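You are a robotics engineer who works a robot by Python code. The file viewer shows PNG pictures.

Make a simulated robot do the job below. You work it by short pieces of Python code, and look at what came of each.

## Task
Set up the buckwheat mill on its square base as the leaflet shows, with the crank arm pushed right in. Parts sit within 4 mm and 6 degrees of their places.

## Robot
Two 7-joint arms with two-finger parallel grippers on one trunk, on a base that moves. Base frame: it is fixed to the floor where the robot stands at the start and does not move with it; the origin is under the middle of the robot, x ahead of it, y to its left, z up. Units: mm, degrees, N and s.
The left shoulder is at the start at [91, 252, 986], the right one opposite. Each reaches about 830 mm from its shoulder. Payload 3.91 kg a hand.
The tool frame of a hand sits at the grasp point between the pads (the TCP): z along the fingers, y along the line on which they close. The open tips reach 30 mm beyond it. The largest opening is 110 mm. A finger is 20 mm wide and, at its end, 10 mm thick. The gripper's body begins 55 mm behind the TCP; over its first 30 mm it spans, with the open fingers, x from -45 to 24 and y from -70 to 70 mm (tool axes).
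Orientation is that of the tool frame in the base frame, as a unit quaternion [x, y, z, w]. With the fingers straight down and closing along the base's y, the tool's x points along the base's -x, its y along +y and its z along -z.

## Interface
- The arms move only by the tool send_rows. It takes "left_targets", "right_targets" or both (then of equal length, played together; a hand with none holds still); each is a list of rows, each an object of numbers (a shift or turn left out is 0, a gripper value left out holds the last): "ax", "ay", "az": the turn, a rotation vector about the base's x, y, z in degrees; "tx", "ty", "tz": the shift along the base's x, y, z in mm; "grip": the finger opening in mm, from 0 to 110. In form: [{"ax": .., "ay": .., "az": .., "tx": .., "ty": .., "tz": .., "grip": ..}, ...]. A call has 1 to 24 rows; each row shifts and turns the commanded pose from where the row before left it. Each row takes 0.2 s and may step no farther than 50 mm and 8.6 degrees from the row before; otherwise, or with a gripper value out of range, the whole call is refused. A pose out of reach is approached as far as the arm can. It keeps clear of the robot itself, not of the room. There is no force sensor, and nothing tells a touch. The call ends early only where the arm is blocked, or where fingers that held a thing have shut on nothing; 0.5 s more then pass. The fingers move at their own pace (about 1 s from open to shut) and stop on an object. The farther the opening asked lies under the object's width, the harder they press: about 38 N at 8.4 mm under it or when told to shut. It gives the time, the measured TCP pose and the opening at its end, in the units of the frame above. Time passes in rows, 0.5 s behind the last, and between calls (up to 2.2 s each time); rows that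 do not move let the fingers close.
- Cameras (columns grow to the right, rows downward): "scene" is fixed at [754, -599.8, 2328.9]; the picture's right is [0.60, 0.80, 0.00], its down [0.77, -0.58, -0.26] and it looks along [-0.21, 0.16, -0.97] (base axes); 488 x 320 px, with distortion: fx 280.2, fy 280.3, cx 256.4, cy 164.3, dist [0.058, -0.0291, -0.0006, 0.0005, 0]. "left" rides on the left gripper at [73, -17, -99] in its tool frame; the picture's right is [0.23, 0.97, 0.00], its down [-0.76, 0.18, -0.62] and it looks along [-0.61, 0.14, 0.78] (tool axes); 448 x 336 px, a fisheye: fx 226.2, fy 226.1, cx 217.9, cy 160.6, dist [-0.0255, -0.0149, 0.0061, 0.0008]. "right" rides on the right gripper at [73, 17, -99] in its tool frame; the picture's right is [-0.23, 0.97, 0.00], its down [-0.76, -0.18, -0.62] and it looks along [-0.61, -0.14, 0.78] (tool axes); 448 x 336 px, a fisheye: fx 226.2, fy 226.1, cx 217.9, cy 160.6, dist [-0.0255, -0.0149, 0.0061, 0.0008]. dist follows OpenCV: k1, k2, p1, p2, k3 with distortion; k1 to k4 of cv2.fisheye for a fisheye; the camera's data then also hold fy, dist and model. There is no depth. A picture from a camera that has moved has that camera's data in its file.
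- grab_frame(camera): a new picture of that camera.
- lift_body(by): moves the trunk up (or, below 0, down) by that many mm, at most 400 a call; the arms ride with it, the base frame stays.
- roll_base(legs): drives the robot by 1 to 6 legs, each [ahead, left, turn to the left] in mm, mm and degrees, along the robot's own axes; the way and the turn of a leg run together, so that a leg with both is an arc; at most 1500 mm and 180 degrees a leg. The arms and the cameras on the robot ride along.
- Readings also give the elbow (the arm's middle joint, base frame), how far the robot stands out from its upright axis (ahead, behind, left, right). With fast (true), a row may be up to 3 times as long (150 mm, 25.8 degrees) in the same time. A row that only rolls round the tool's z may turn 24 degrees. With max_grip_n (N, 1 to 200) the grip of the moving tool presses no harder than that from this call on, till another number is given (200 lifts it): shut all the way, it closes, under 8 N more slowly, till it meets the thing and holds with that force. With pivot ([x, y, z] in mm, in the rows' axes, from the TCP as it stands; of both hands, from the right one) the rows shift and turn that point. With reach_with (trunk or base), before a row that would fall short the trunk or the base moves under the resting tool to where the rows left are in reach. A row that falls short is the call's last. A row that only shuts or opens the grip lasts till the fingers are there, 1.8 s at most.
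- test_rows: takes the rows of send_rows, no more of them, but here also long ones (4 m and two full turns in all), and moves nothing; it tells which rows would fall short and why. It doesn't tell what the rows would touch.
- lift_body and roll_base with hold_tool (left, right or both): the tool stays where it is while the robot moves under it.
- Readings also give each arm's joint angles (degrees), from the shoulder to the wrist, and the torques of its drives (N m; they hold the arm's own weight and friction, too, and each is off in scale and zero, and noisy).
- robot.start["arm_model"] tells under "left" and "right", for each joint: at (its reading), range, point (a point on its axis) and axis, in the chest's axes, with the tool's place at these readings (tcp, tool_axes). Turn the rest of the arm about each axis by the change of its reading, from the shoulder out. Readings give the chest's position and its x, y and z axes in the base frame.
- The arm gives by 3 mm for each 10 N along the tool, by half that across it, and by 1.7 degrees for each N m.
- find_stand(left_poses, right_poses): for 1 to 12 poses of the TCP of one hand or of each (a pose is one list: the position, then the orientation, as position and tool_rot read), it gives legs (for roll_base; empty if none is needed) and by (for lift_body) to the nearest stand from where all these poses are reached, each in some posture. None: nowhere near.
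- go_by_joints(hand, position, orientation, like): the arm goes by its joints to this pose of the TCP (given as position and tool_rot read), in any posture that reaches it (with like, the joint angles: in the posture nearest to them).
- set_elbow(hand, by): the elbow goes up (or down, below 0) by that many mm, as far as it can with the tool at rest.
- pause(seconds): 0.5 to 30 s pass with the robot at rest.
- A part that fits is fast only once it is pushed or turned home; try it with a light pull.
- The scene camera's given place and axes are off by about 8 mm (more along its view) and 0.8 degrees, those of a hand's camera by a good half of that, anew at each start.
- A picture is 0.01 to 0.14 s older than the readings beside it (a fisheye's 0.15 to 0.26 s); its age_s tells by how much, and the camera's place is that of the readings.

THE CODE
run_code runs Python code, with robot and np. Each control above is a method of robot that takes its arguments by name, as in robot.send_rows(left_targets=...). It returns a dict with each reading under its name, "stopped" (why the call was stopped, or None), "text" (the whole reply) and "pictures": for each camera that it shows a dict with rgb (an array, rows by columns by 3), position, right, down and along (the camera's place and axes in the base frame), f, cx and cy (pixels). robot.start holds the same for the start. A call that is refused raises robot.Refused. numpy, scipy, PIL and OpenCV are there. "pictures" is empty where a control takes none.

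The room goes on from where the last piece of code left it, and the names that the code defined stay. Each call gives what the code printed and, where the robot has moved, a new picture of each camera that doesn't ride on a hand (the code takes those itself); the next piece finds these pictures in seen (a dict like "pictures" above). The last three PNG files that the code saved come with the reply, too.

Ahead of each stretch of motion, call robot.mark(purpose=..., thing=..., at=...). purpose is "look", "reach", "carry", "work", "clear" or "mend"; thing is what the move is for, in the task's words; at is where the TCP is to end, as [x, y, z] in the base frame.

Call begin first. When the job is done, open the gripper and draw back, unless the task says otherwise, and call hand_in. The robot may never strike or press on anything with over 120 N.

Request:
begin()

```text
The code runs in /workdir/runs/start0.
time: 0.0
left_position: [427.5, 61.7, 1079.5]
left_tool_rot: [0.0, 1.0, -0.001, 0.0]
left_opening: 110.1
left_joint angles: [150.2, 18.6, -68.5, 94.2, -62.9, 115.2, -93.7]
left_joint torques: [15.57, 0.6, 6.9, -1.53, -0.09, 0.1, 0.02]
left_elbow: [386.0, 329.7, 1126.2]
right_position: [360.8, -237.8, 1082.2]
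right_tool_rot: [-0.001, 1.0, 0.0, 0.0]
right_opening: 110.2
right_joint angles: [161.6, 51.6, -75.6, 115.3, -48.8, 115.2, -103.8]
right_joint torques: [10.68, -3.77, 5.54, -3.97, -0.01, 0.0, -0.06]
right_elbow: [274.8, -494.5, 1124.0]
trunk travel left (down, up): [-244.0, 270.0]
robot x, y, heading: [1.1, -1.5, 0.1]
stands out: [480.0, 322.0, 403.0, 566.0]
chest position: [74.8, -1.1, 996.8]
chest axes: [[0.8037, 0.0, -0.595], [0.0, 1.0, 0.0], [0.595, 0.0, 0.8037]]
at 0 s; pictures: scene
```

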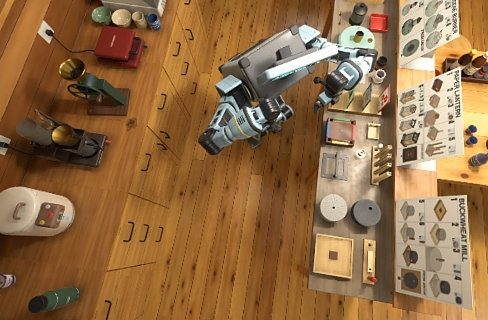

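```python
from PIL import Image
import cv2
print(robot.start.keys())
for k,v in robot.start.items():
    if k not in('pictures','text'): print(k,v)
p=robot.start['pictures']['scene']
print({k:v for k,v in p.items() if k!='rgb'})
def save(img,name,s=3,box=None):
    im=Image.fromarray(np.asarray(img).astype(np.uint8))
    if box: im=im.crop(box)
    im=im.resize((int(im.width*s),int(im.height*s)),Image.LANCZOS); im.save(name)
save(p['rgb'],'a.png',3)
save(p['rgb'],'b.png',7,(300,180,488,320))
r=robot.grab_frame(camera='right')
print(r.keys(), r['text'])
save(r['pictures']['right']['rgb'],'c.png',2)
```

```text
dict_keys(['stopped', 'text', 'time', 'left_position', 'left_tool_rot', 'left_opening', 'left_joint angles', 'left_joint torques', 'left_elbow', 'right_position', 'right_tool_rot', 'right_opening', 'right_joint angles', 'right_joint torques', 'right_elbow', 'trunk travel left (down, up)', 'robot x, y, heading', 'stands out', 'chest position', 'chest axes', 'pictures', 'arm_model'])
stopped None
time 0.0
left_position [427.5, 61.7, 1079.5]
left_tool_rot [0.0, 1.0, -0.001, 0.0]
left_opening 110.1
left_joint angles [150.2, 18.6, -68.5, 94.2, -62.9, 115.2, -93.7]
left_joint torques [15.57, 0.6, 6.9, -1.53, -0.09, 0.1, 0.02]
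left_elbow [386.0, 329.7, 1126.2]
right_position [360.8, -237.8, 1082.2]
right_tool_rot [-0.001, 1.0, 0.0, 0.0]
right_opening 110.2
right_joint angles [161.6, 51.6, -75.6, 115.3, -48.8, 115.2, -103.8]
right_joint torques [10.68, -3.77, 5.54, -3.97, -0.01, 0.0, -0.06]
right_elbow [274.8, -494.5, 1124.0]
trunk travel left (down, up) [-244.0, 270.0]
robot x, y, heading [1.1, -1.5, 0.1]
stands out [480.0, 322.0, 403.0, 566.0]
chest position [74.8, -1.1, 996.8]
chest axes [[0.8037, 0.0, -0.595], [0.0, 1.0, 0.0], [0.595, 0.0, 0.8037]]
arm_model {'left': {'at': [150.2, 18.59, -68.45, 94.23, -62.86, 115.16, -93.74], 'range': [[-66.0, 170.0], [-23.0, 147.0], [-147.0, 147.0], [2.0, 144.0], [-164.0, 164.0], [-115.0, 115.0], [-172.0, 172.0]], 'point': [[20.0, 182.0, 0.0], [20.0, 252.0, 0.0], [67.0, 283.8, 82.1], [171.7, 331.6, 286.9], [165.2, 250.5, 349.6], [122.2, 61.9, 428.6], [155.0, 61.8, 384.4]], 'axis': [[0.0, -1.0, 0.0], [-0.8677, 0.0, 0.497], [-0.4711, -0.3187, -0.8225], [0.8653, -0.3481, -0.3607], [0.2056, 0.9027, -0.378], [0.8016, 0.0662, 0.5942], [-0.5955, 0.001, 0.8033]], 'slides': [False, False, False, False, False, False, False], 'tcp': [235.4, 61.7, 276.0], 'tool_axes': [[-0.8033, -0.0011, -0.5955], [-0.0003, 1.0, -0.0014], [0.5955, -0.001, -0.8033]]}, 'right': {'at': [161.59, 51.61, -75.64, 115.31, -48.81, 115.16, -103.78], 'range': [[-66.0, 170.0], [-23.0, 147.0], [-147.0, 147.0], [2.0, 144.0], [-164.0, 164.0], [-115.0, 115.0], [-172.0, 172.0]], 'point': [[20.0, -182.0, 0.0], [20.0, -252.0, 0.0], [39.6, -330.3, 58.8], [85.4, -494.8, 220.1], [82.9, -421.9, 292.5], [66.2, -238.3, 390.7], [98.9, -238.3, 346.5]], 'axis': [[0.0, -1.0, 0.0], [0.9488, 0.0, -0.3157], [0.1961, -0.7838, 0.5893], [-0.9806, -0.1541, 0.1214], [-0.0799, 0.879, 0.4702], [-0.7806, 0.2382, -0.5779],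 [0.5951, 0.0002, -0.8037]], 'slides': [False, False, False, False, False, False, False], 'tcp': [179.3, -238.3, 238.0], 'tool_axes': [[-0.8037, -0.0001, -0.5951], [-0.0002, 1.0, 0.0002], [0.5951, 0.0002, -0.8037]]}}
{'position': array([ 754. , -599.8, 2328.9]), 'right': array([0.5977, 0.8017, 0.    ]), 'down': array([ 0.7738, -0.5769, -0.2615]), 'along': array([-0.2097,  0.1563, -0.9652]), 'f': 280.2, 'cx': 256.4, 'cy': 164.3, 'fy': 280.3, 'dist': array([ 0.058 , -0.0291, -0.0006,  0.0005,  0.    ]), 'model': 'radial', 'age_s': 0.112}
dict_keys(['stopped', 'text', 'taken', 'pictures']) taken
at 0 s; pictures: a.png, b.png, c.png
```

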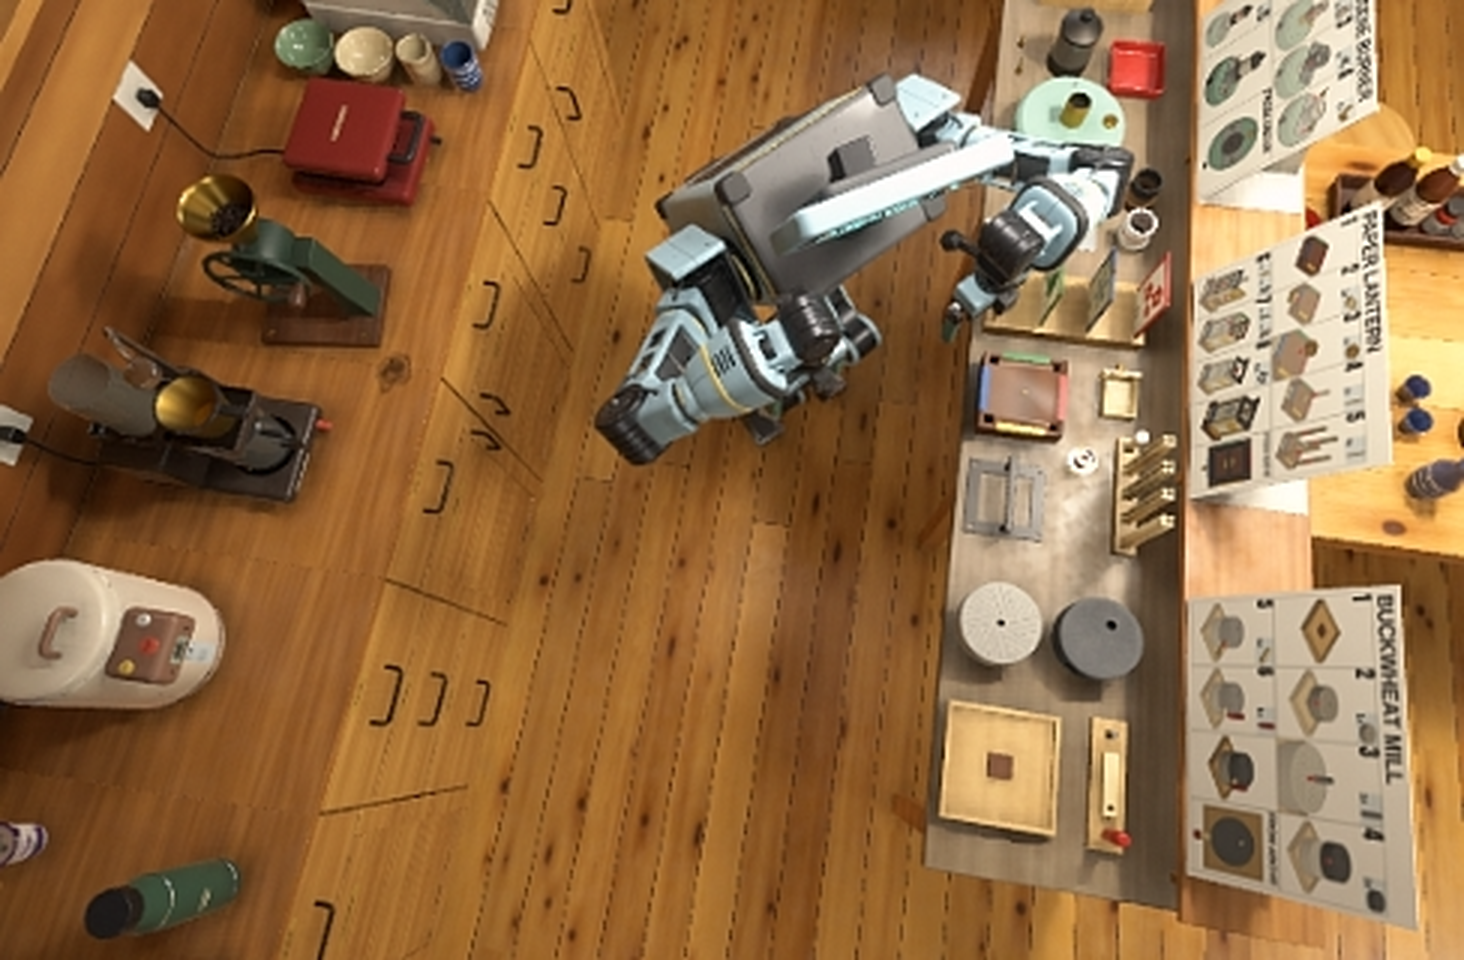

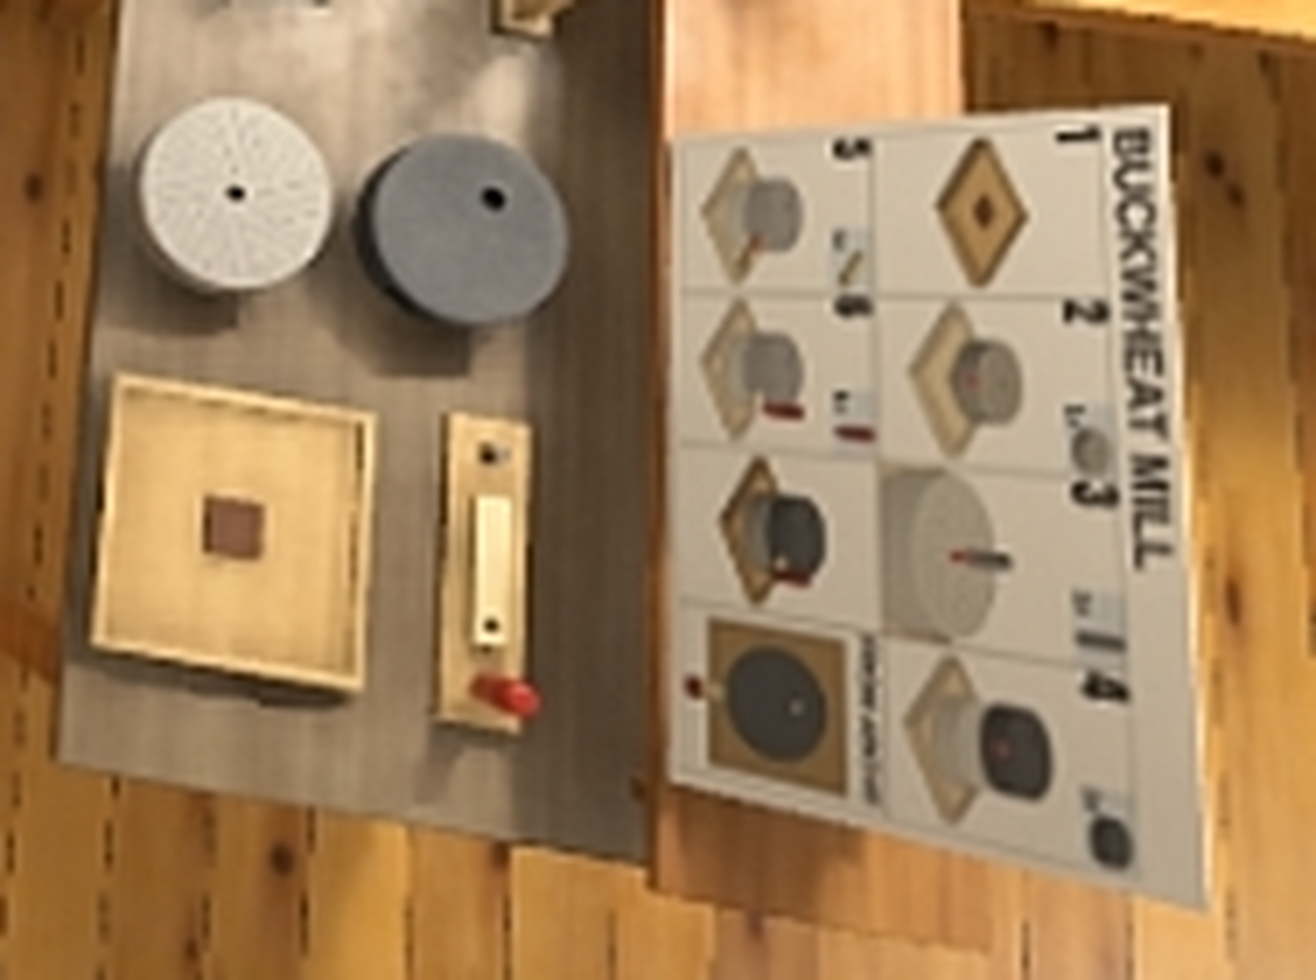

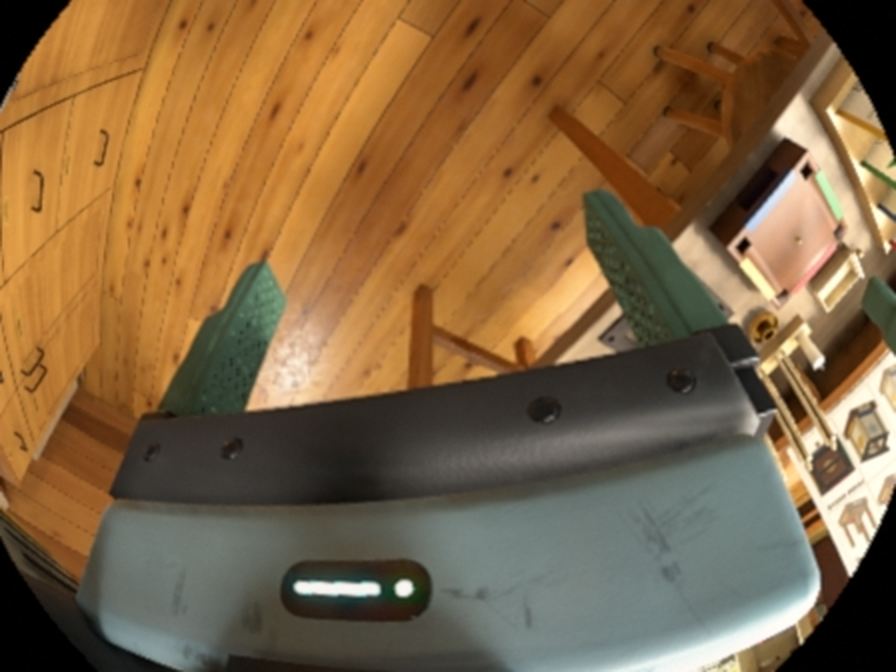

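```python
from scipy.spatial.transform import Rotation as R
def ray(p,uv):
    uv=np.array(uv,float).reshape(-1,1,2)
    K=np.array([[p['f'],0,p['cx']],[0,p['fy'],p['cy']],[0,0,1]])
    if p['model']=='radial': n=cv2.undistortPoints(uv,K,np.array(p['dist']))
    else: n=cv2.fisheye.undistortPoints(uv,K,np.array(p['dist']))
    n=n.reshape(-1,2)
    d=n[:,:1]*p['right']+n[:,1:]*p['down']+p['along']
    return d/np.linalg.norm(d,axis=1,keepdims=True)
def onz(p,uv,z):
    d=ray(p,uv); t=(z-p['position'][2])/d[:,2]
    return p['position']+d*t[:,None]
def proj(p,X):
    X=np.array(X,float).reshape(-1,3)-p['position']
    c=np.stack([X@p['right'],X@p['down'],X@p['along']],1)
    K=np.array([[p['f'],0,p['cx']],[0,p['fy'],p['cy']],[0,0,1]])
    if p['model']=='radial': return cv2.projectPoints(c,np.zeros(3),np.zeros(3),K,np.array(p['dist']))[0].reshape(-1,2)
    r=np.hypot(c[:,0],c[:,1]); th=np.arctan2(r,c[:,2]); k=p['dist']
    td=th*(1+k[0]*th**2+k[1]*th**4+k[2]*th**6+k[3]*th**8)
    s=td/np.maximum(r,1e-9)
    return np.stack([p['f']*s*c[:,0]+p['cx'],p['fy']*s*c[:,1]+p['cy']],1)
def grab(cam,n=1):
    ps=[robot.grab_frame(camera=cam)['pictures'][cam] for i in range(n)]
    p=dict(ps[-1]); p['rgb']=np.mean([q['rgb'].astype(float) for q in ps],0); return p
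S0=grab('scene',12)
L0=grab('left',4)
print({k:v for k,v in L0.items() if k!='rgb'})
im=Image.fromarray(S0['rgb'].astype(np.uint8)).crop((385,185,488,320)).rotate(90,expand=True); im.resize((im.width*10,im.height*10),Image.BICUBIC).save('a.png')
save(L0['rgb'],'b.png',2.5)
save(S0['rgb'],'c.png',11,(300,185,400,300))
for z in(700,750,800,850):
  print(z)
  for n,uv in dict(corner=(308.5,288.5),edge1=(322,140),edge2=(334,3),back=(392,302),base=(333.3,255),b1=(316.3,233.5),b2=(353.5,239),b3=(351,278.5),b4=(313,272),white=(333.3,207.4),grey=(366.5,212.5),pin=(370,245),handle=(371,279)).items():
    print(n,onz(S0,uv,z).round(0))
```

```text
{'position': array([ 355.9,   44. , 1177.1]), 'right': array([-0.2268,  0.9739, -0.0016]), 'down': array([0.7617, 0.1784, 0.6229]), 'along': array([ 0.6069,  0.1401, -0.7824]), 'f': 226.2, 'cx': 217.9, 'cy': 160.6, 'fy': 226.1, 'dist': array([-0.0255, -0.0149,  0.0061,  0.0008]), 'model': 'fisheye', 'age_s': 0.19}
700
corner [[1115. -523.  700.]]
edge1 [[517.  79. 700.]]
edge2 [[-210.  794.  700.]]
back [[1420. -214.  700.]]
base [[1066. -306.  700.]]
b1 [[ 924. -307.  700.]]
b2 [[1068. -160.  700.]]
b3 [[1211. -309.  700.]]
b4 [[1067. -451.  700.]]
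white [[ 870. -135.  700.]]
grey [[1004.   -3.  700.]]
pin [[1145. -109.  700.]]
handle [[1276. -225.  700.]]
750
corner [[1104. -526.  750.]]
edge1 [[524.  59. 750.]]
edge2 [[-181.  751.  750.]]
back [[1400. -226.  750.]]
base [[1056. -315.  750.]]
b1 [[ 919. -316.  750.]]
b2 [[1059. -174.  750.]]
b3 [[1197. -318.  750.]]
b4 [[1057. -456.  750.]]
white [[ 867. -149.  750.]]
grey [[996. -21. 750.]]
pin [[1133. -124.  750.]]
handle [[1260. -236.  750.]]
800
corner [[1093. -528.  800.]]
edge1 [[532.  38. 800.]]
edge2 [[-151.  708.  800.]]
back [[1380. -238.  800.]]
base [[1047. -324.  800.]]
b1 [[ 913. -325.  800.]]
b2 [[1049. -187.  800.]]
b3 [[1183. -327.  800.]]
b4 [[1048. -461.  800.]]
white [[ 863. -164.  800.]]
grey [[988. -40. 800.]]
pin [[1121. -139.  800.]]
handle [[1244. -248.  800.]]
850
corner [[1082. -530.  850.]]
edge1 [[539.  17. 850.]]
edge2 [[-122.  666.  850.]]
back [[1359. -250.  850.]]
base [[1037. -333.  850.]]
b1 [[ 908. -334.  850.]]
b2 [[1039. -201.  850.]]
b3 [[1169. -336.  850.]]
b4 [[1038. -465.  850.]]
white [[ 860. -178.  850.]]
grey [[981. -58. 850.]]
pin [[1109. -154.  850.]]
handle [[1228. -259.  850.]]
at 0 s; pictures: a.png, b.png, c.png
```

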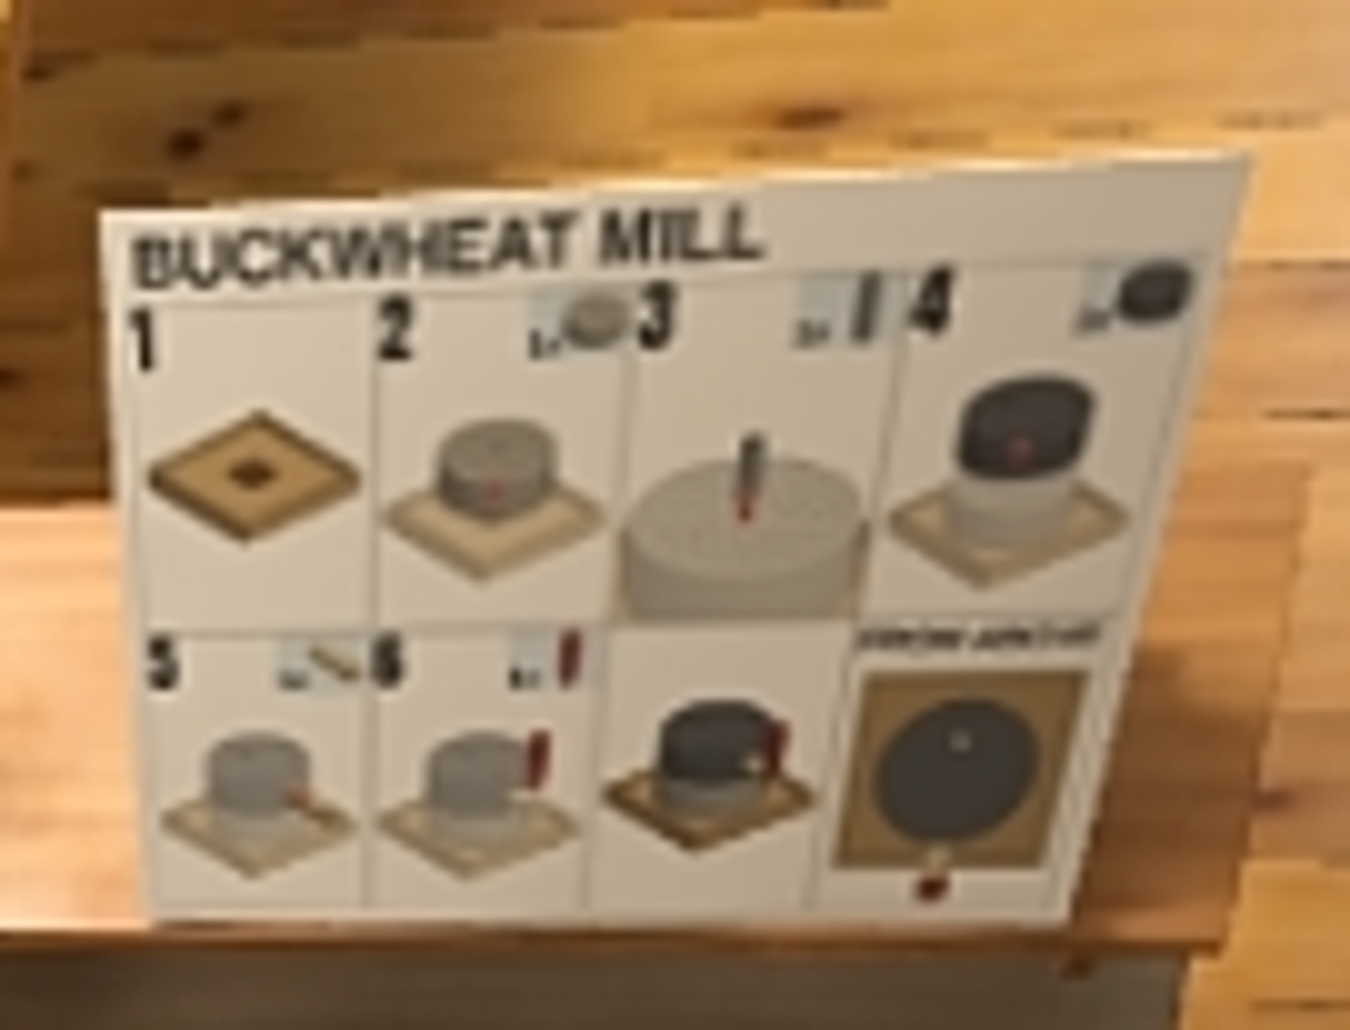

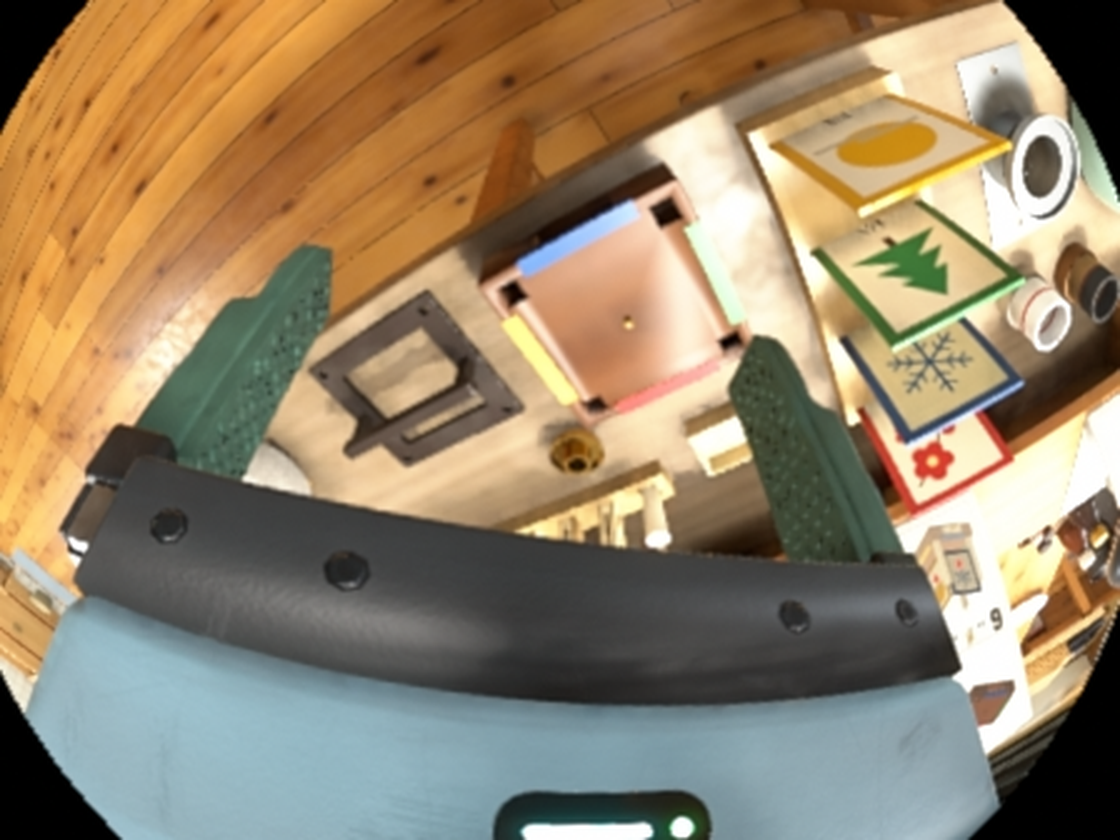

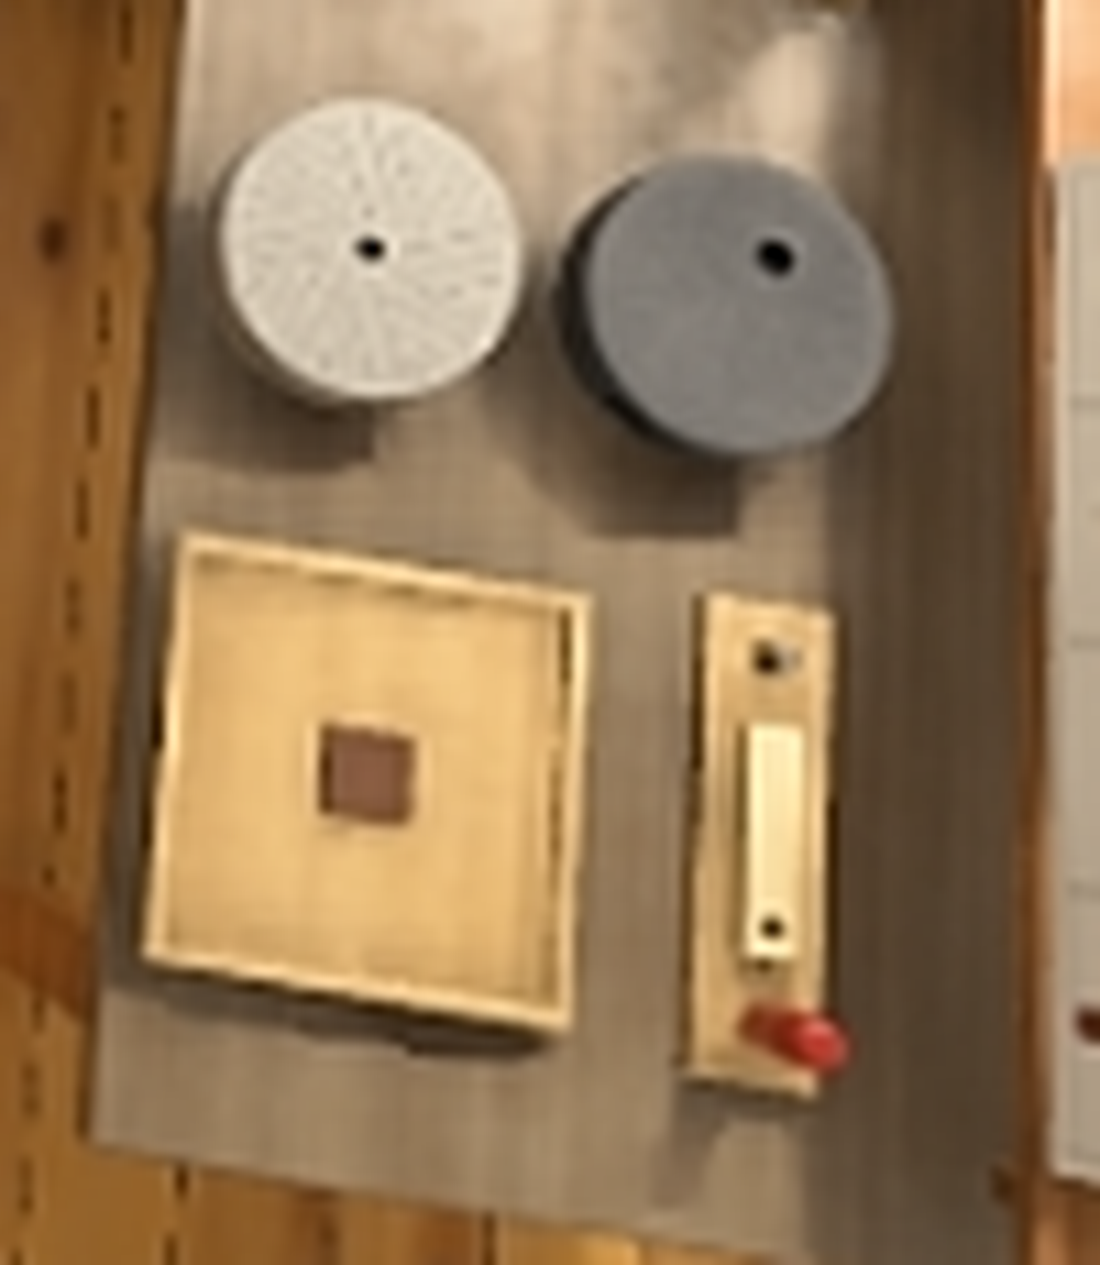

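```python
R0=grab('right',4)
def tri(obs):
    A=np.zeros((3,3));b=np.zeros(3)
    for p,uv in obs:
        d=ray(p,uv)[0];M=np.eye(3)-np.outer(d,d);A+=M;b+=M@p['position']
    X=np.linalg.solve(A,b)
    return X,[np.linalg.norm(np.cross(X-p['position'],ray(p,uv)[0])).round(1) for p,uv in obs]
def px(x,y,s,box=(0,0)): return ((x+.5)/s-.5+box[0],(y+.5)/s-.5+box[1])
print(tri([(L0,px(628,322,2.5)),(R0,px(798,240,2)),(S0,px(1027,397,3))]))
print(tri([(L0,px(628,322,2.5)),(R0,px(798,240,2))]))
for z in (740,760,780,800,820,840):
    a=onz(L0,[px(335,325,2.5),px(700,110,2.5),px(990,5,2.5)],z); b=onz(R0,[px(675,240,2),px(830,48,2),px(555,365,2)],z); c=onz(S0,[px(185,0,11,(300,185)),px(92,1135,11,(300,185))],z)
    n=np.array([.705,.709,0]); print(z,(a@n).round(),(b@n).round(),(c@n).round())
# aisle
for uv,z in [(px(625,215,3),0),(px(545,500,3),0),(px(440,950,3),0),(px(490,200,3),900),(px(385,578,3),900),(px(322,812,3),900)]:
    X=onz(S0,uv,z)[0]; print(X.round(),X@n)
for uv in [px(424,288,2),px(553,110,2),px(523,342,2),px(657,50,2),px(100,345,2),px(145,70,2)]:
    X=onz(R0,uv,0)[0]; print('leg',X.round(),X@n,X@np.array([-.709,.705,0]))
save(R0['rgb'],'a.png',3)
```

```text
(array([558.42836246, 160.94580415, 801.65643741]), [np.float64(5.8), np.float64(6.5), np.float64(4.8)])
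(array([544.9029754 , 149.81601994, 820.32264623]), [np.float64(0.5), np.float64(0.5)])
740 [393. 396. 401.] [410. 416. 411.] [403. 404.]
760 [388. 391. 396.] [394. 399. 395.] [400. 400.]
780 [383. 385. 390.] [377. 382. 378.] [396. 397.]
800 [378. 380. 385.] [361. 366. 362.] [392. 393.]
820 [373. 375. 380.] [344. 349. 345.] [388. 389.]
840 [368. 370. 374.] [327. 332. 328.] [385. 385.]
[-748.  -47.    0.] -560.3953826233459
[-122. -749.    0.] -616.729267442184
[  695. -1570.     0.] -623.6714427250043
[-347. -451.  900.] -563.8791344885677
[ 171. -981.  900.] -574.7765311701841
[  438. -1243.   900.] -572.7023362896413
leg [1061. -439.    0.] 436.9926013674943 -1061.5426449691388
leg [578.  29.   0.] 428.06587604966194 -389.12579710416315
leg [1360. -156.    0.] 848.443130480103 -1074.4592516567566
leg [430. 355.   0.] 555.25877965496 -54.718353075088174
leg [  989. -1924.     0.] -666.5544332534514 -2057.291027701331
leg [  109. -1038.     0.] -659.4907841484775 -809.2887016365281
at 0 s; pictures: a.png
```

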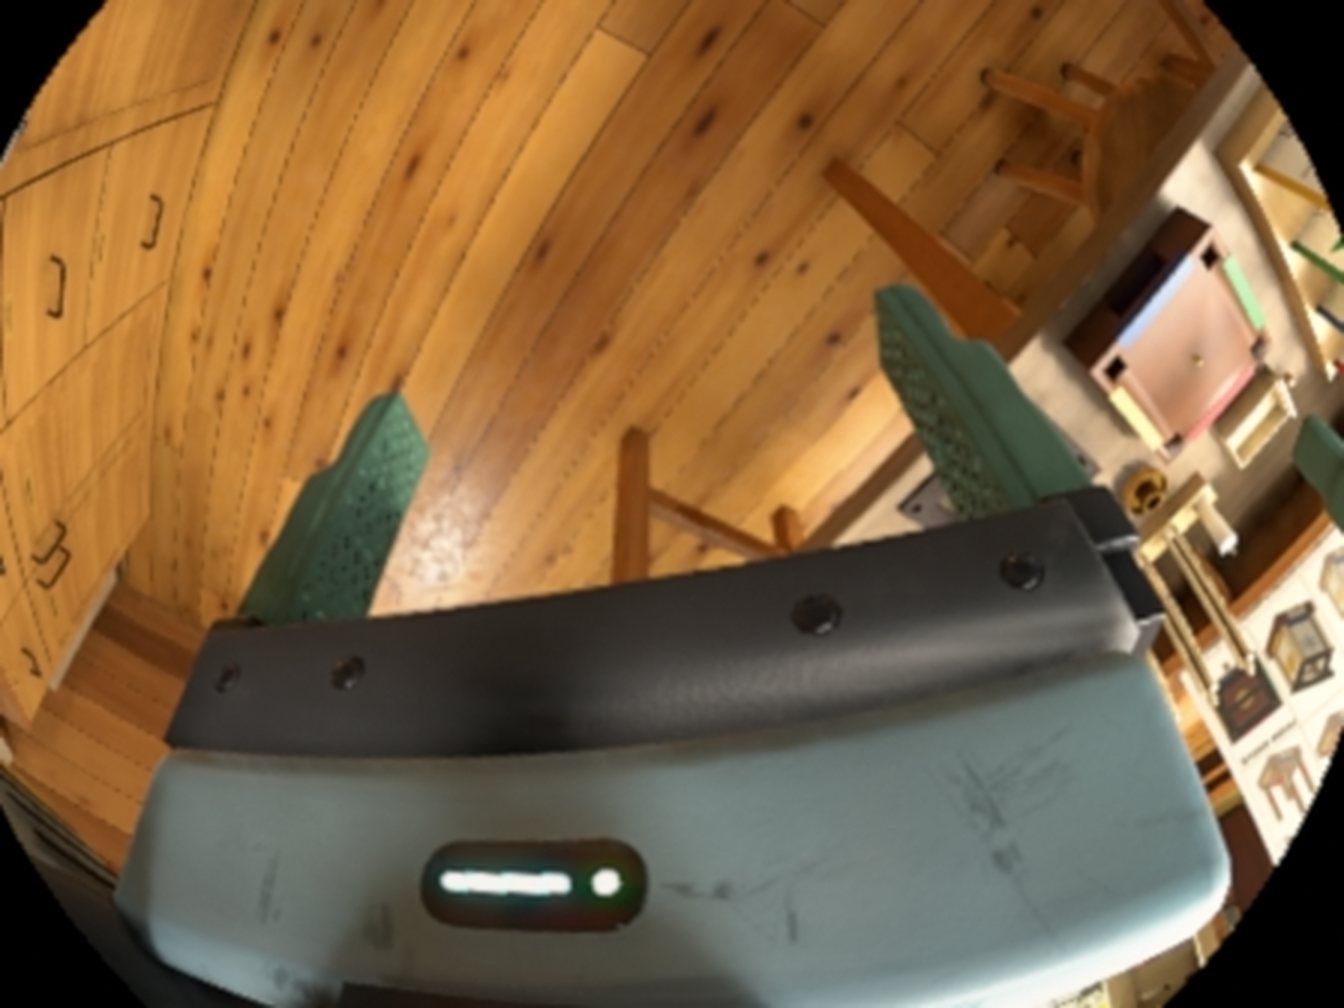

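```python
H=np.radians(45.15); RT=R.from_euler('z',H)
def W(p): return RT.apply(np.array(p,float))      # table frame -> base frame
def T(p): return RT.inv().apply(np.array(p,float))
def ori(xdir,tilt=0):
    # fingers down, tool x towards azimuth xdir (table frame), fingers leaned by tilt towards xdir
    return RT*R.from_euler('z',xdir,degrees=True)*R.from_euler('y',-tilt,degrees=True)*R.from_euler('x',180,degrees=True)
def pose(p,r): return list(W(p))+list(r.as_quat())
def e(a): return np.array([np.cos(np.radians(a)),np.sin(np.radians(a)),0])
def pair(c,a,rad=85,t=22):
    c=np.array(c,float); return pose(c+rad*e(a),ori(a+180,t)),pose(c-rad*e(a),ori(a,t))
PP=[pair((489,-730,810),90),pair((513,-971,820),90),pair((661,-731,815),120),pair((513,-971,920),60),pair((513,-971,870),60)]
lp=[a for a,b in PP]; rp=[b for a,b in PP]+[pose((697,-893,830),ori(180)),pose((700,-1058,860),ori(180)),pose((360,-971,870),ori(180))]
print(robot.find_stand(left_poses=lp,right_poses=rp)['text'])
for nm,uv,zs in [('ledge',px(1190,400,3),(850,900,950,1000)),('ledge2',px(1182,915,3),(850,900,950,1000)),('tb',px(1176,905,3),(762,)),('posttop',px(1168,523,3),(900,950,1000)),('postbot',px(1124,535,3),(785,)),('frame',px(1040,542,3),(770,)),('frame',px(963,535,3),(770,)),('fhandle',px(1007,540,3),(800,830))]:
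    print(nm,[T(onz(S0,uv,z)[0]).round() for z in zs])
X,er=tri([(L0,px(350,450,2.5)),(S0,px(1007,540,3))]);print(T(X),er)
for z in (850,900,950,1000): print(z,T(onz(L0,[px(1012,455,2.5),px(1115,398,2.5)],z)).round(),T(onz(R0,[px(1250,620,3),px(1335,550,3)],z)).round())
```

```text
legs: [[525.0, -375.0, 0.0], [0.0, 0.0, 30.0]]
by: -100.0
ledge [array([ 794., -272.,  850.]), array([ 771., -296.,  900.]), array([ 748., -319.,  950.]), array([ 725., -342., 1000.])]
ledge2 [array([  789., -1150.,   850.]), array([  766., -1143.,   900.]), array([  743., -1137.,   950.]), array([  720., -1130.,  1000.])]
tb [array([  820., -1148.,   762.])]
posttop [array([ 738., -529.,  900.]), array([ 716., -544.,  950.]), array([ 694., -559., 1000.])]
postbot [array([ 710., -529.,  785.])]
frame [array([ 562., -560.,  770.])]
frame [array([ 419., -567.,  770.])]
fhandle [array([ 493., -573.,  800.]), array([ 486., -580.,  830.])]
[ 490.79058133 -573.41741197  798.38365532] [np.float64(3.1), np.float64(3.1)]
850 [[845.  46. 850.]
 [873. 247. 850.]] [[ 912. -385.  850.]
 [ 958. -231.  850.]]
900 [[759.   5. 900.]
 [783. 175. 900.]] [[ 781. -381.  900.]
 [ 820. -251.  900.]]
950 [[673. -36. 950.]
 [693. 104. 950.]] [[ 650. -377.  950.]
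 [ 682. -270.  950.]]
1000 [[ 587.  -77. 1000.]
 [ 602.   32. 1000.]] [[ 519. -374. 1000.]
 [ 544. -290. 1000.]]
at 0 s; pictures: scene
```

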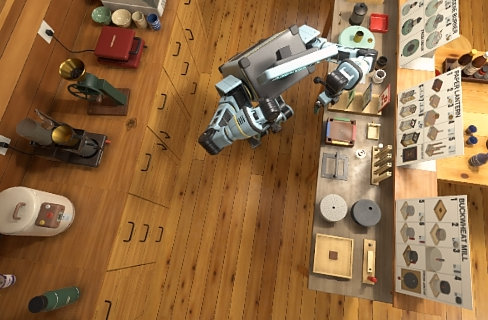

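```python
from scipy.optimize import least_squares
AM=robot.start['arm_model']
def fk(side,q,allp=False):
    m=AM[side]; Rm=np.eye(3); t=np.zeros(3); pts=[]
    for i in range(7):
        a=np.array(m['axis'][i]);a/=np.linalg.norm(a); p=np.array(m['point'][i])
        Ri=R.from_rotvec(a*np.radians(q[i]-m['at'][i])).as_matrix()
        pts.append((Rm@p+t,Rm@a))
        t=Rm@(p-Ri@p)+t; Rm=Rm@Ri
    P=Rm@np.array(m['tcp'])+t; O=Rm@np.array(m['tool_axes']).T
    return (P,O,pts) if allp else (P,O)
CA=np.array(robot.start['chest axes']).T; CP=np.array([73.7,0,996.8])
P,O=fk('left',AM['left']['at']);print(CA@P+CP,(CA@O).round(2))
def ik(side,ps,stand,q0=None,dz=0):
    Rb=R.from_euler('z',stand[2],degrees=True).as_matrix()
    p=CA.T@(Rb.T@(T(ps[:3])-np.array([stand[0],stand[1],dz]))-CP); o=CA.T@Rb.T@(RT.inv()*R.from_quat(ps[3:])).as_matrix()
    rg=np.array(AM[side]['range']); mid=rg.mean(1); hw=(rg[:,1]-rg[:,0])/2
    def f(q):
        P,O=fk(side,q); return np.r_[P-p,R.from_matrix(O@o.T).as_rotvec()*200,0.5*((q-mid)/hw)**4]
    q0=np.clip(AM[side]['at'] if q0 is None else q0,rg[:,0]+1,rg[:,1]-1)
    s=least_squares(f,q0,bounds=(rg[:,0],rg[:,1]),max_nfev=60)
    el=Rb@(CA@fk(side,s.x,True)[2][3][0]+CP)+np.array([stand[0],stand[1],dz])
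    return s.x.round(),np.linalg.norm(s.fun[:6]).round(1),el.round()
np.set_printoptions(suppress=True,linewidth=160)
PP=[pair((489,-730,810),90),pair((513,-971,820),90),pair((661,-731,815),95),pair((513,-971,920),35),pair((513,-971,870),35)]
lp=[a for a,b in PP]; rp=[b for a,b in PP]+[pose((697,-893,830),ori(180)),pose((700,-1058,860),ori(180)),pose((700,-971,820),ori(90)),pose((360,-971,870),ori(180)),pose((360,-971,870),ori(0)),pose((395,-971,980),ori(180))]
for st in [(0,-880,0),(-60,-880,0)]:
    print(st)
    for ps in lp: print('L',*ik('left',ps,st))
    for ps in rp: print('R',*ik('right',ps,st))
```

```text
[ 427.11098   61.7     1078.5582 ] [[-1. -0.  0.]
 [-0.  1. -0.]
 [-0. -0. -1.]]
(0, -880, 0)
L [119.  61. -80. 113. -79.  77. -39.] 0.0 [ 276. -351.  965.]
L [124.  23. -84.  99. -86.  73. -15.] 0.0 [ 408. -526.  972.]
L [125.  39. -86.  70. -74.  80. -55.] 0.0 [ 368. -444.  979.]
L [141.  -4. -97.  44. -53.  98. -96.] 0.0 [ 411. -678. 1062.]
L [136.  -2. -96.  48. -57.  93. -95.] 0.0 [ 418. -668. 1034.]
R [123.  14. -86.  97. -90.  72.  -8.] 0.0 [  419. -1186.   968.]
R [122.  50. -82. 108. -80.  77. -33.] 0.0 [  324. -1370.   970.]
R [126.  -9. -87.  29. -74.  80. -58.] 0.0 [  414. -1052.   985.]
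R [136.  48. -78. 130. -89.  86.  49.] 0.0 [  332. -1358.  1032.]
R [131.  49. -82. 133. -97.  82.  51.] 0.0 [  331. -1362.  1007.]
R [ 130.  -16.  -89.   11.  -90.   92. -153.] 7.7 [  400. -1010.  1003.]
R [ 135.   13.  -97.   43.  -81.   93. -151.] 0.0 [  417. -1180.  1030.]
R [131.   1. -96.  32. -83.  90. -59.] 0.0 [  422. -1105.  1005.]
R [140.  31. -88. 130. -75.  89. -81.] 0.0 [  381. -1279.  1057.]
R [ 131.   -2.  -77.  144.  -76.  115. -172.] 205.2 [  420. -1094.  1017.]
R [150.  30. -81. 116. -62.  99. -90.] 0.0 [  366. -1272.  1110.]
(-60, -880, 0)
L [121.  54. -83.  99. -77.  78. -46.] 0.0 [ 251. -378.  969.]
L [124.  19. -85.  83. -83.  74. -26.] 0.0 [ 355. -551.  975.]
L [126.  25. -88.  41. -71.  83. -69.] 0.0 [ 345. -516.  985.]
L [ 135.  -17.  -69.   11.  -86.  107. -111.] 20.9 [ 334. -753. 1042.]
L [ 132.  -17.  -80.   11.  -77.  103. -113.] 15.9 [ 337. -755. 1017.]
R [124.  11. -86.  83. -86.  73. -20.] 0.0 [  362. -1167.   970.]
R [124.  44. -84.  93. -77.  78. -42.] 0.0 [  291. -1340.   974.]
R [127. -16. -91.  11. -69.  76. -70.] 34.4 [  342. -1013.   986.]
R [135.  45. -79. 119. -91.  85.  40.] 0.0 [  284. -1344.  1028.]
R [130.  46. -82. 121. -97.  81.  41.] 0.0 [  283. -1349.  1004.]
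R [ 129.  -15.  -90.   11.  -89.   83. -155.] 48.4 [  344. -1019.  1001.]
R [ 132.   -1.  -87.   11.  -92.   91. -168.] 25.1 [  360. -1096.  1017.]
R [128.  -8. -86.  11. -94.  86. -71.] 34.1 [  354. -1054.   997.]
R [140.  31. -91. 119. -77.  90. -92.] 0.0 [  322. -1277.  1055.]
R [ 135.    2.  -87.  144.  -89.  115. -172.] 240.3 [  359. -1111.  1036.]
R [ 150.   28.  -86.  104.  -66.   99. -101.] 0.0 [  311. -1262.  1111.]
at 0 s; pictures: none, as the robot has not moved
```

```python
lp=[a for a,b in PP]+[pose((697,-893,830),ori(-120)),pose((700,-990,820),ori(-90)),pose((700,-990,820),ori(-90,20)),pose((360,-971,870),ori(180)),pose((360,-971,870),ori(180,20))]
rp=[b for a,b in PP]+[pose((697,-893,830),ori(120)),pose((700,-1058,860),ori(120)),pose((700,-1058,990),ori(120)),pose((395,-971,980),ori(180))]
for st in [(60,-890,0),(70,-920,0)]:
    print(st)
    for ps in lp: print('L',*ik('left',ps,st))
    for ps in rp: print('R',*ik('right',ps,st))
```

```text
(60, -890, 0)
L [113.  69. -74. 126. -80.  77. -35.] 0.0 [ 293. -337.  958.]
L [123.  27. -84. 113. -89.  73.  -5.] 0.0 [ 459. -512.  970.]
L [123.  49. -84.  88. -77.  78. -47.] 0.0 [ 390. -406.  973.]
L [140.   8. -92.  70. -55.  92. -81.] 0.0 [ 474. -624. 1064.]
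L [135.   8. -93.  73. -59.  88. -81.] 0.0 [ 480. -619. 1035.]
L [133.  -1. -97.  50. -80.  89. -69.] 0.0 [ 480. -673. 1021.]
L [129. -23. -90.  20. -88.  90. -47.] 9.3 [ 444. -796.  998.]
L [127.  -8. -87.  41. -79.  77. -42.] 0.0 [ 475. -714.  988.]
L [141.  -3. -87. 114. -75.  86. -64.] 0.0 [ 469. -683. 1072.]
L [137.   0. -88. 105. -60.  85. -76.] 0.0 [ 477. -667. 1045.]
R [123.  14. -87. 108. -94.  72.   4.] 0.0 [  479. -1194.   968.]
R [120.  55. -80. 122. -82.  76. -24.] 0.0 [  365. -1397.   966.]
R [125.   3. -86.  60. -79.  75. -39.] 0.0 [  484. -1129.   979.]
R [138.  47. -75. 141. -86.  87.  61.] 0.0 [  393. -1364.  1041.]
R [133.  48. -81. 144. -96.  84.  62.] 0.0 [  394. -1368.  1017.]
R [133.   0. -97.  52. -80.  89. -69.] 0.0 [  481. -1113.  1021.]
R [138.  24. -98.  69. -79.  90. -76.] 0.0 [  460. -1252.  1042.]
R [ 151.   19. -100.   58.  -70.  101.  -81.] 0.0 [  448. -1223.  1112.]
R [150.  28. -76. 125. -59.  98. -79.] 0.0 [  430. -1272.  1113.]
(70, -920, 0)
L [113.  75. -75. 126. -77.  77. -40.] 0.0 [ 273. -354.  966.]
L [123.  33. -84. 118. -89.  73.  -5.] 0.0 [ 455. -513.  968.]
L [122.  53. -83.  90. -76.  79. -50.] 0.0 [ 382. -419.  973.]
L [140.  14. -91.  77. -56.  91. -80.] 0.0 [ 481. -619. 1063.]
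L [135.  14. -92.  80. -60.  87. -80.] 0.0 [ 486. -615. 1034.]
L [134.   6. -97.  60. -80.  88. -66.] 0.0 [ 491. -663. 1026.]
L [131. -14. -94.  34. -83.  90. -42.] 0.0 [ 474. -780. 1005.]
L [126.   0. -87.  54. -80.  77. -38.] 0.0 [ 493. -697.  986.]
L [141.   2. -86. 120. -75.  86. -61.] 0.0 [ 482. -688. 1072.]
L [136.   5. -87. 112. -60.  84. -74.] 0.0 [ 489. -669. 1043.]
R [124.   9. -87. 105. -94.  71.   7.] 0.0 [  493. -1194.   971.]
R [121.  51. -81. 124. -84.  75. -18.] 0.0 [  394. -1410.   965.]
R [125.  -1. -86.  58. -80.  75. -37.] 0.0 [  492. -1135.   980.]
R [139.  40. -76. 140. -87.  87.  67.] 0.0 [  425. -1363.  1052.]
R [135.  41. -83. 143. -97.  84.  69.] 0.0 [  429. -1365.  1027.]
R [133.  -4. -97.  50. -80.  89. -67.] 0.0 [  488. -1120.  1020.]
R [138.  22. -98.  71. -79.  90. -72.] 0.0 [  474. -1268.  1044.]
R [151.  17. -99.  59. -69. 100. -77.] 0.0 [  460. -1241.  1114.]
R [150.  22. -75. 123. -59.  97. -75.] 0.0 [  450. -1270.  1118.]
at 0 s; pictures: none, as the robot has not moved
```

```python
goal=W((60,-905,0)); x0,y0,h0=robot.start['robot x, y, heading']
th=45.15-h0; d=R.from_euler('z',-h0-th/2,degrees=True).apply(goal-np.array([x0,y0,0]))/np.sinc(np.radians(th/2)/np.pi)
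print(goal,d)
robot.mark(purpose='reach',thing='buckwheat mill parts',at=[float(v) for v in goal+W((360,-236,1082))])
r=robot.roll_base(legs=[[float(d[0]),float(d[1]),float(th)]]); ST=r
print(r['text']); print(T(r['robot x, y, heading']),T(r['left_position']),T(r['right_position']))
L1=grab('left',6);R1=grab('right',6)
save(L1['rgb'],'a.png',3);save(R1['rgb'],'b.png',3)
```

```text
[ 683.91996869 -595.71677534    0.        ] [ 412.21431784 -832.44491141    0.        ]
time: 7.6
left_position: [939.1, -225.7, 1080.6]
left_tool_rot: [-0.396, 0.918, 0.0, 0.0]
left_opening: 110.1
left_joint angles: [150.2, 18.6, -68.5, 94.2, -62.9, 115.2, -93.7]
left_joint torques: [15.55, 0.61, 6.9, -1.53, -0.08, 0.1, 0.03]
left_elbow: [710.9, -72.0, 1127.7]
right_position: [1110.5, -480.4, 1081.8]
right_tool_rot: [-0.396, 0.918, 0.0, 0.0]
right_opening: 110.2
right_joint angles: [161.6, 51.6, -75.6, 115.3, -48.8, 115.2, -103.8]
right_joint torques: [10.48, -3.93, 5.33, -4.02, 0.02, -0.02, -0.08]
right_elbow: [1237.5, -717.4, 1122.0]
trunk travel left (down, up): [-244.0, 270.0]
robot x, y, heading: [690.6, -577.8, 46.6]
stands out: [480.0, 322.0, 402.0, 566.0]
chest position: [741.8, -524.5, 997.8]
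chest axes: [[0.5517, 0.5845, -0.5949], [-0.727, 0.6867, 0.0004], [0.4088, 0.4323, 0.8038]]
cut short: leg 1
[  77.41331063 -897.09998291   46.6       ] [ 502.29197225 -824.95580161 1080.6       ] [  442.60138329 -1126.09876366  1081.8       ]
at 8 s; pictures: scene, a.png, b.png
```

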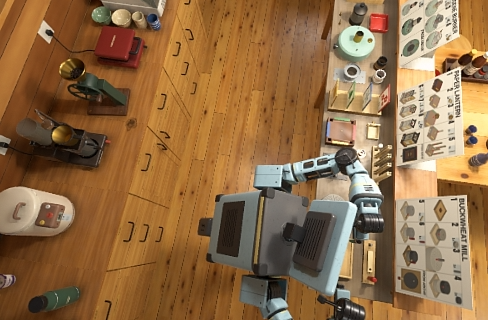

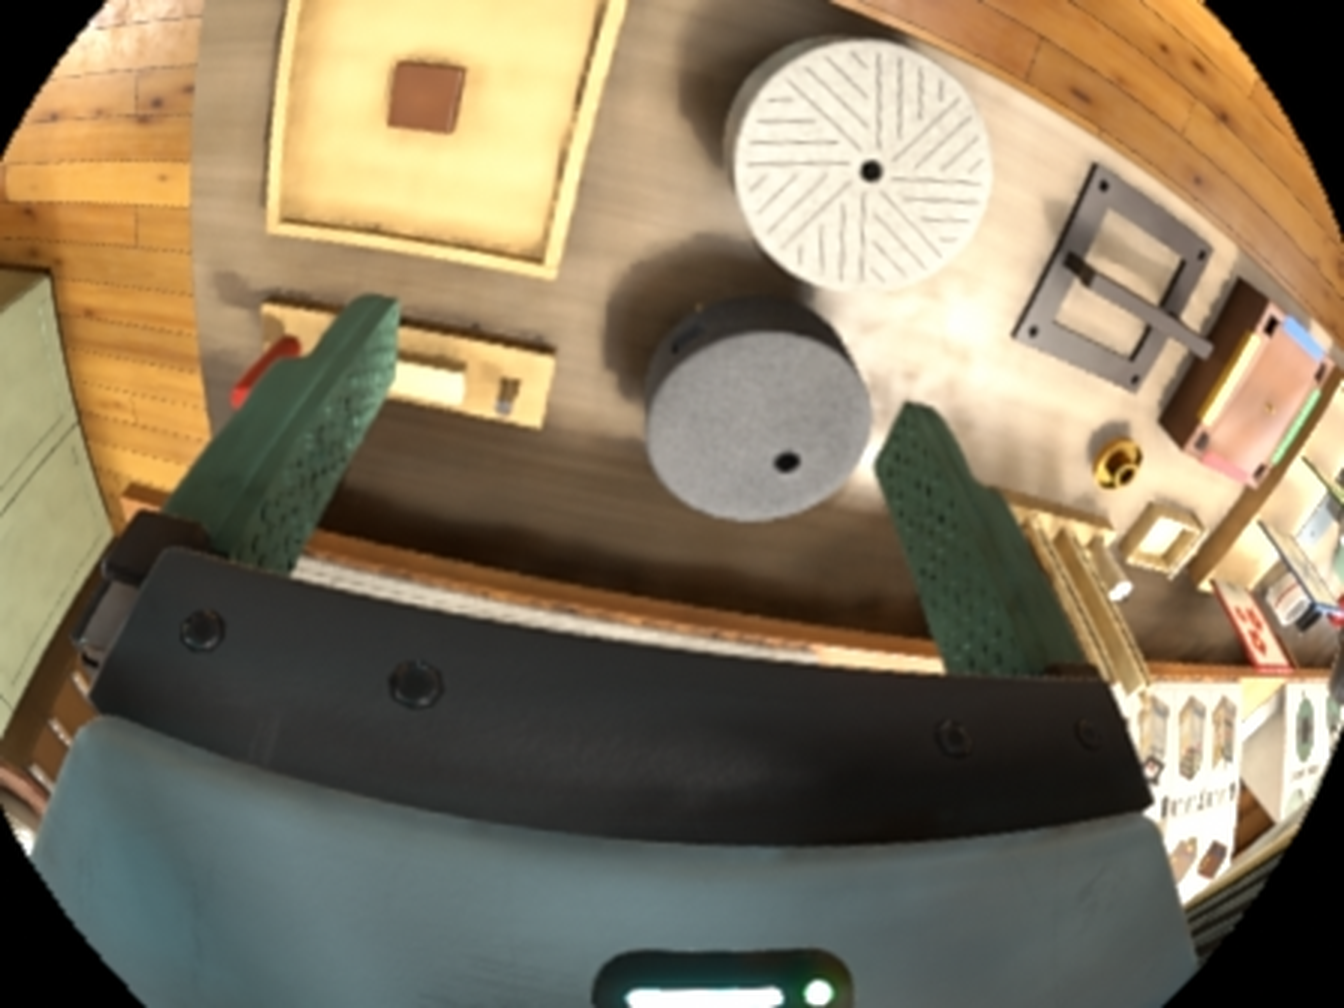

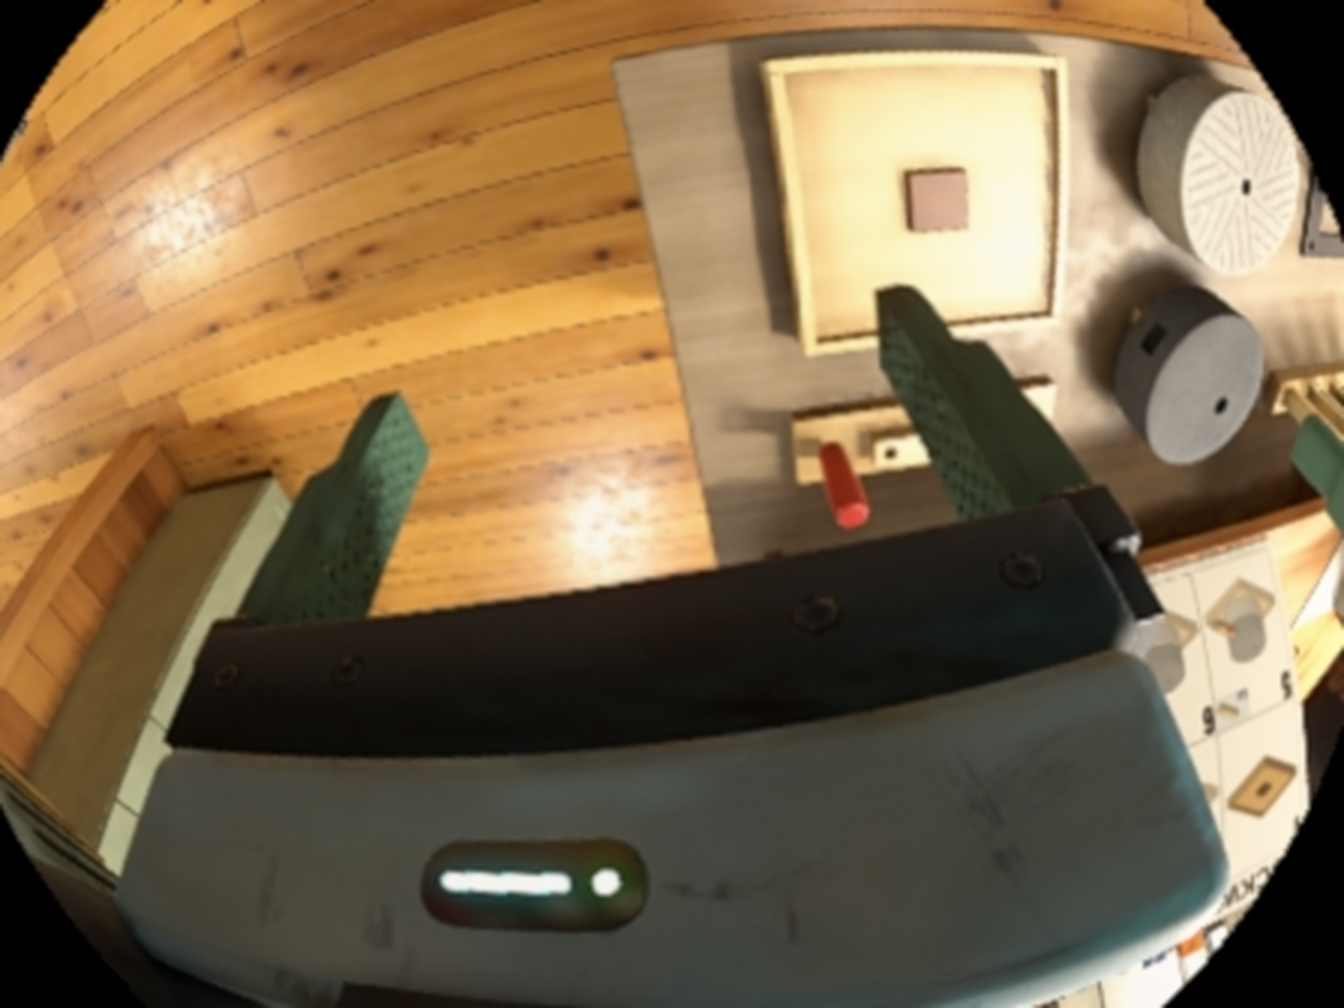

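```python
print(ST['stopped'],{k:v for k,v in ST.items() if 'cut' in k})
S1=grab('scene',12)
dif=np.clip(np.abs(S1['rgb']-S0['rgb'])*4,0,255)
save(dif,'c.png',2.5)
def zoom(p,box,name,s=8,gamma=1,pts=None,grid=True):
    from PIL import ImageDraw
    a=255*(np.clip(p['rgb'],0,255)/255.)**gamma
    im=Image.fromarray(a.astype(np.uint8)).crop(box); im=im.resize((im.width*s,im.height*s),Image.BICUBIC); d=ImageDraw.Draw(im)
    if pts is not None:
        for x,y in pts:
            X=(x-box[0]+.5)*s-.5;Y=(y-box[1]+.5)*s-.5
            if abs(X)<1e4 and abs(Y)<1e4: d.ellipse([X-1,Y-1,X+1,Y+1],fill=(0,255,255))
    im.save(name)
zoom(L1,(200,0,350,180),'a.png',7,0.8)
zoom(R1,(245,5,448,185),'b.png',7,0.7)
```

```text
None {'cut short': 'leg 1'}
at 8 s; pictures: c.png, a.png, b.png
```

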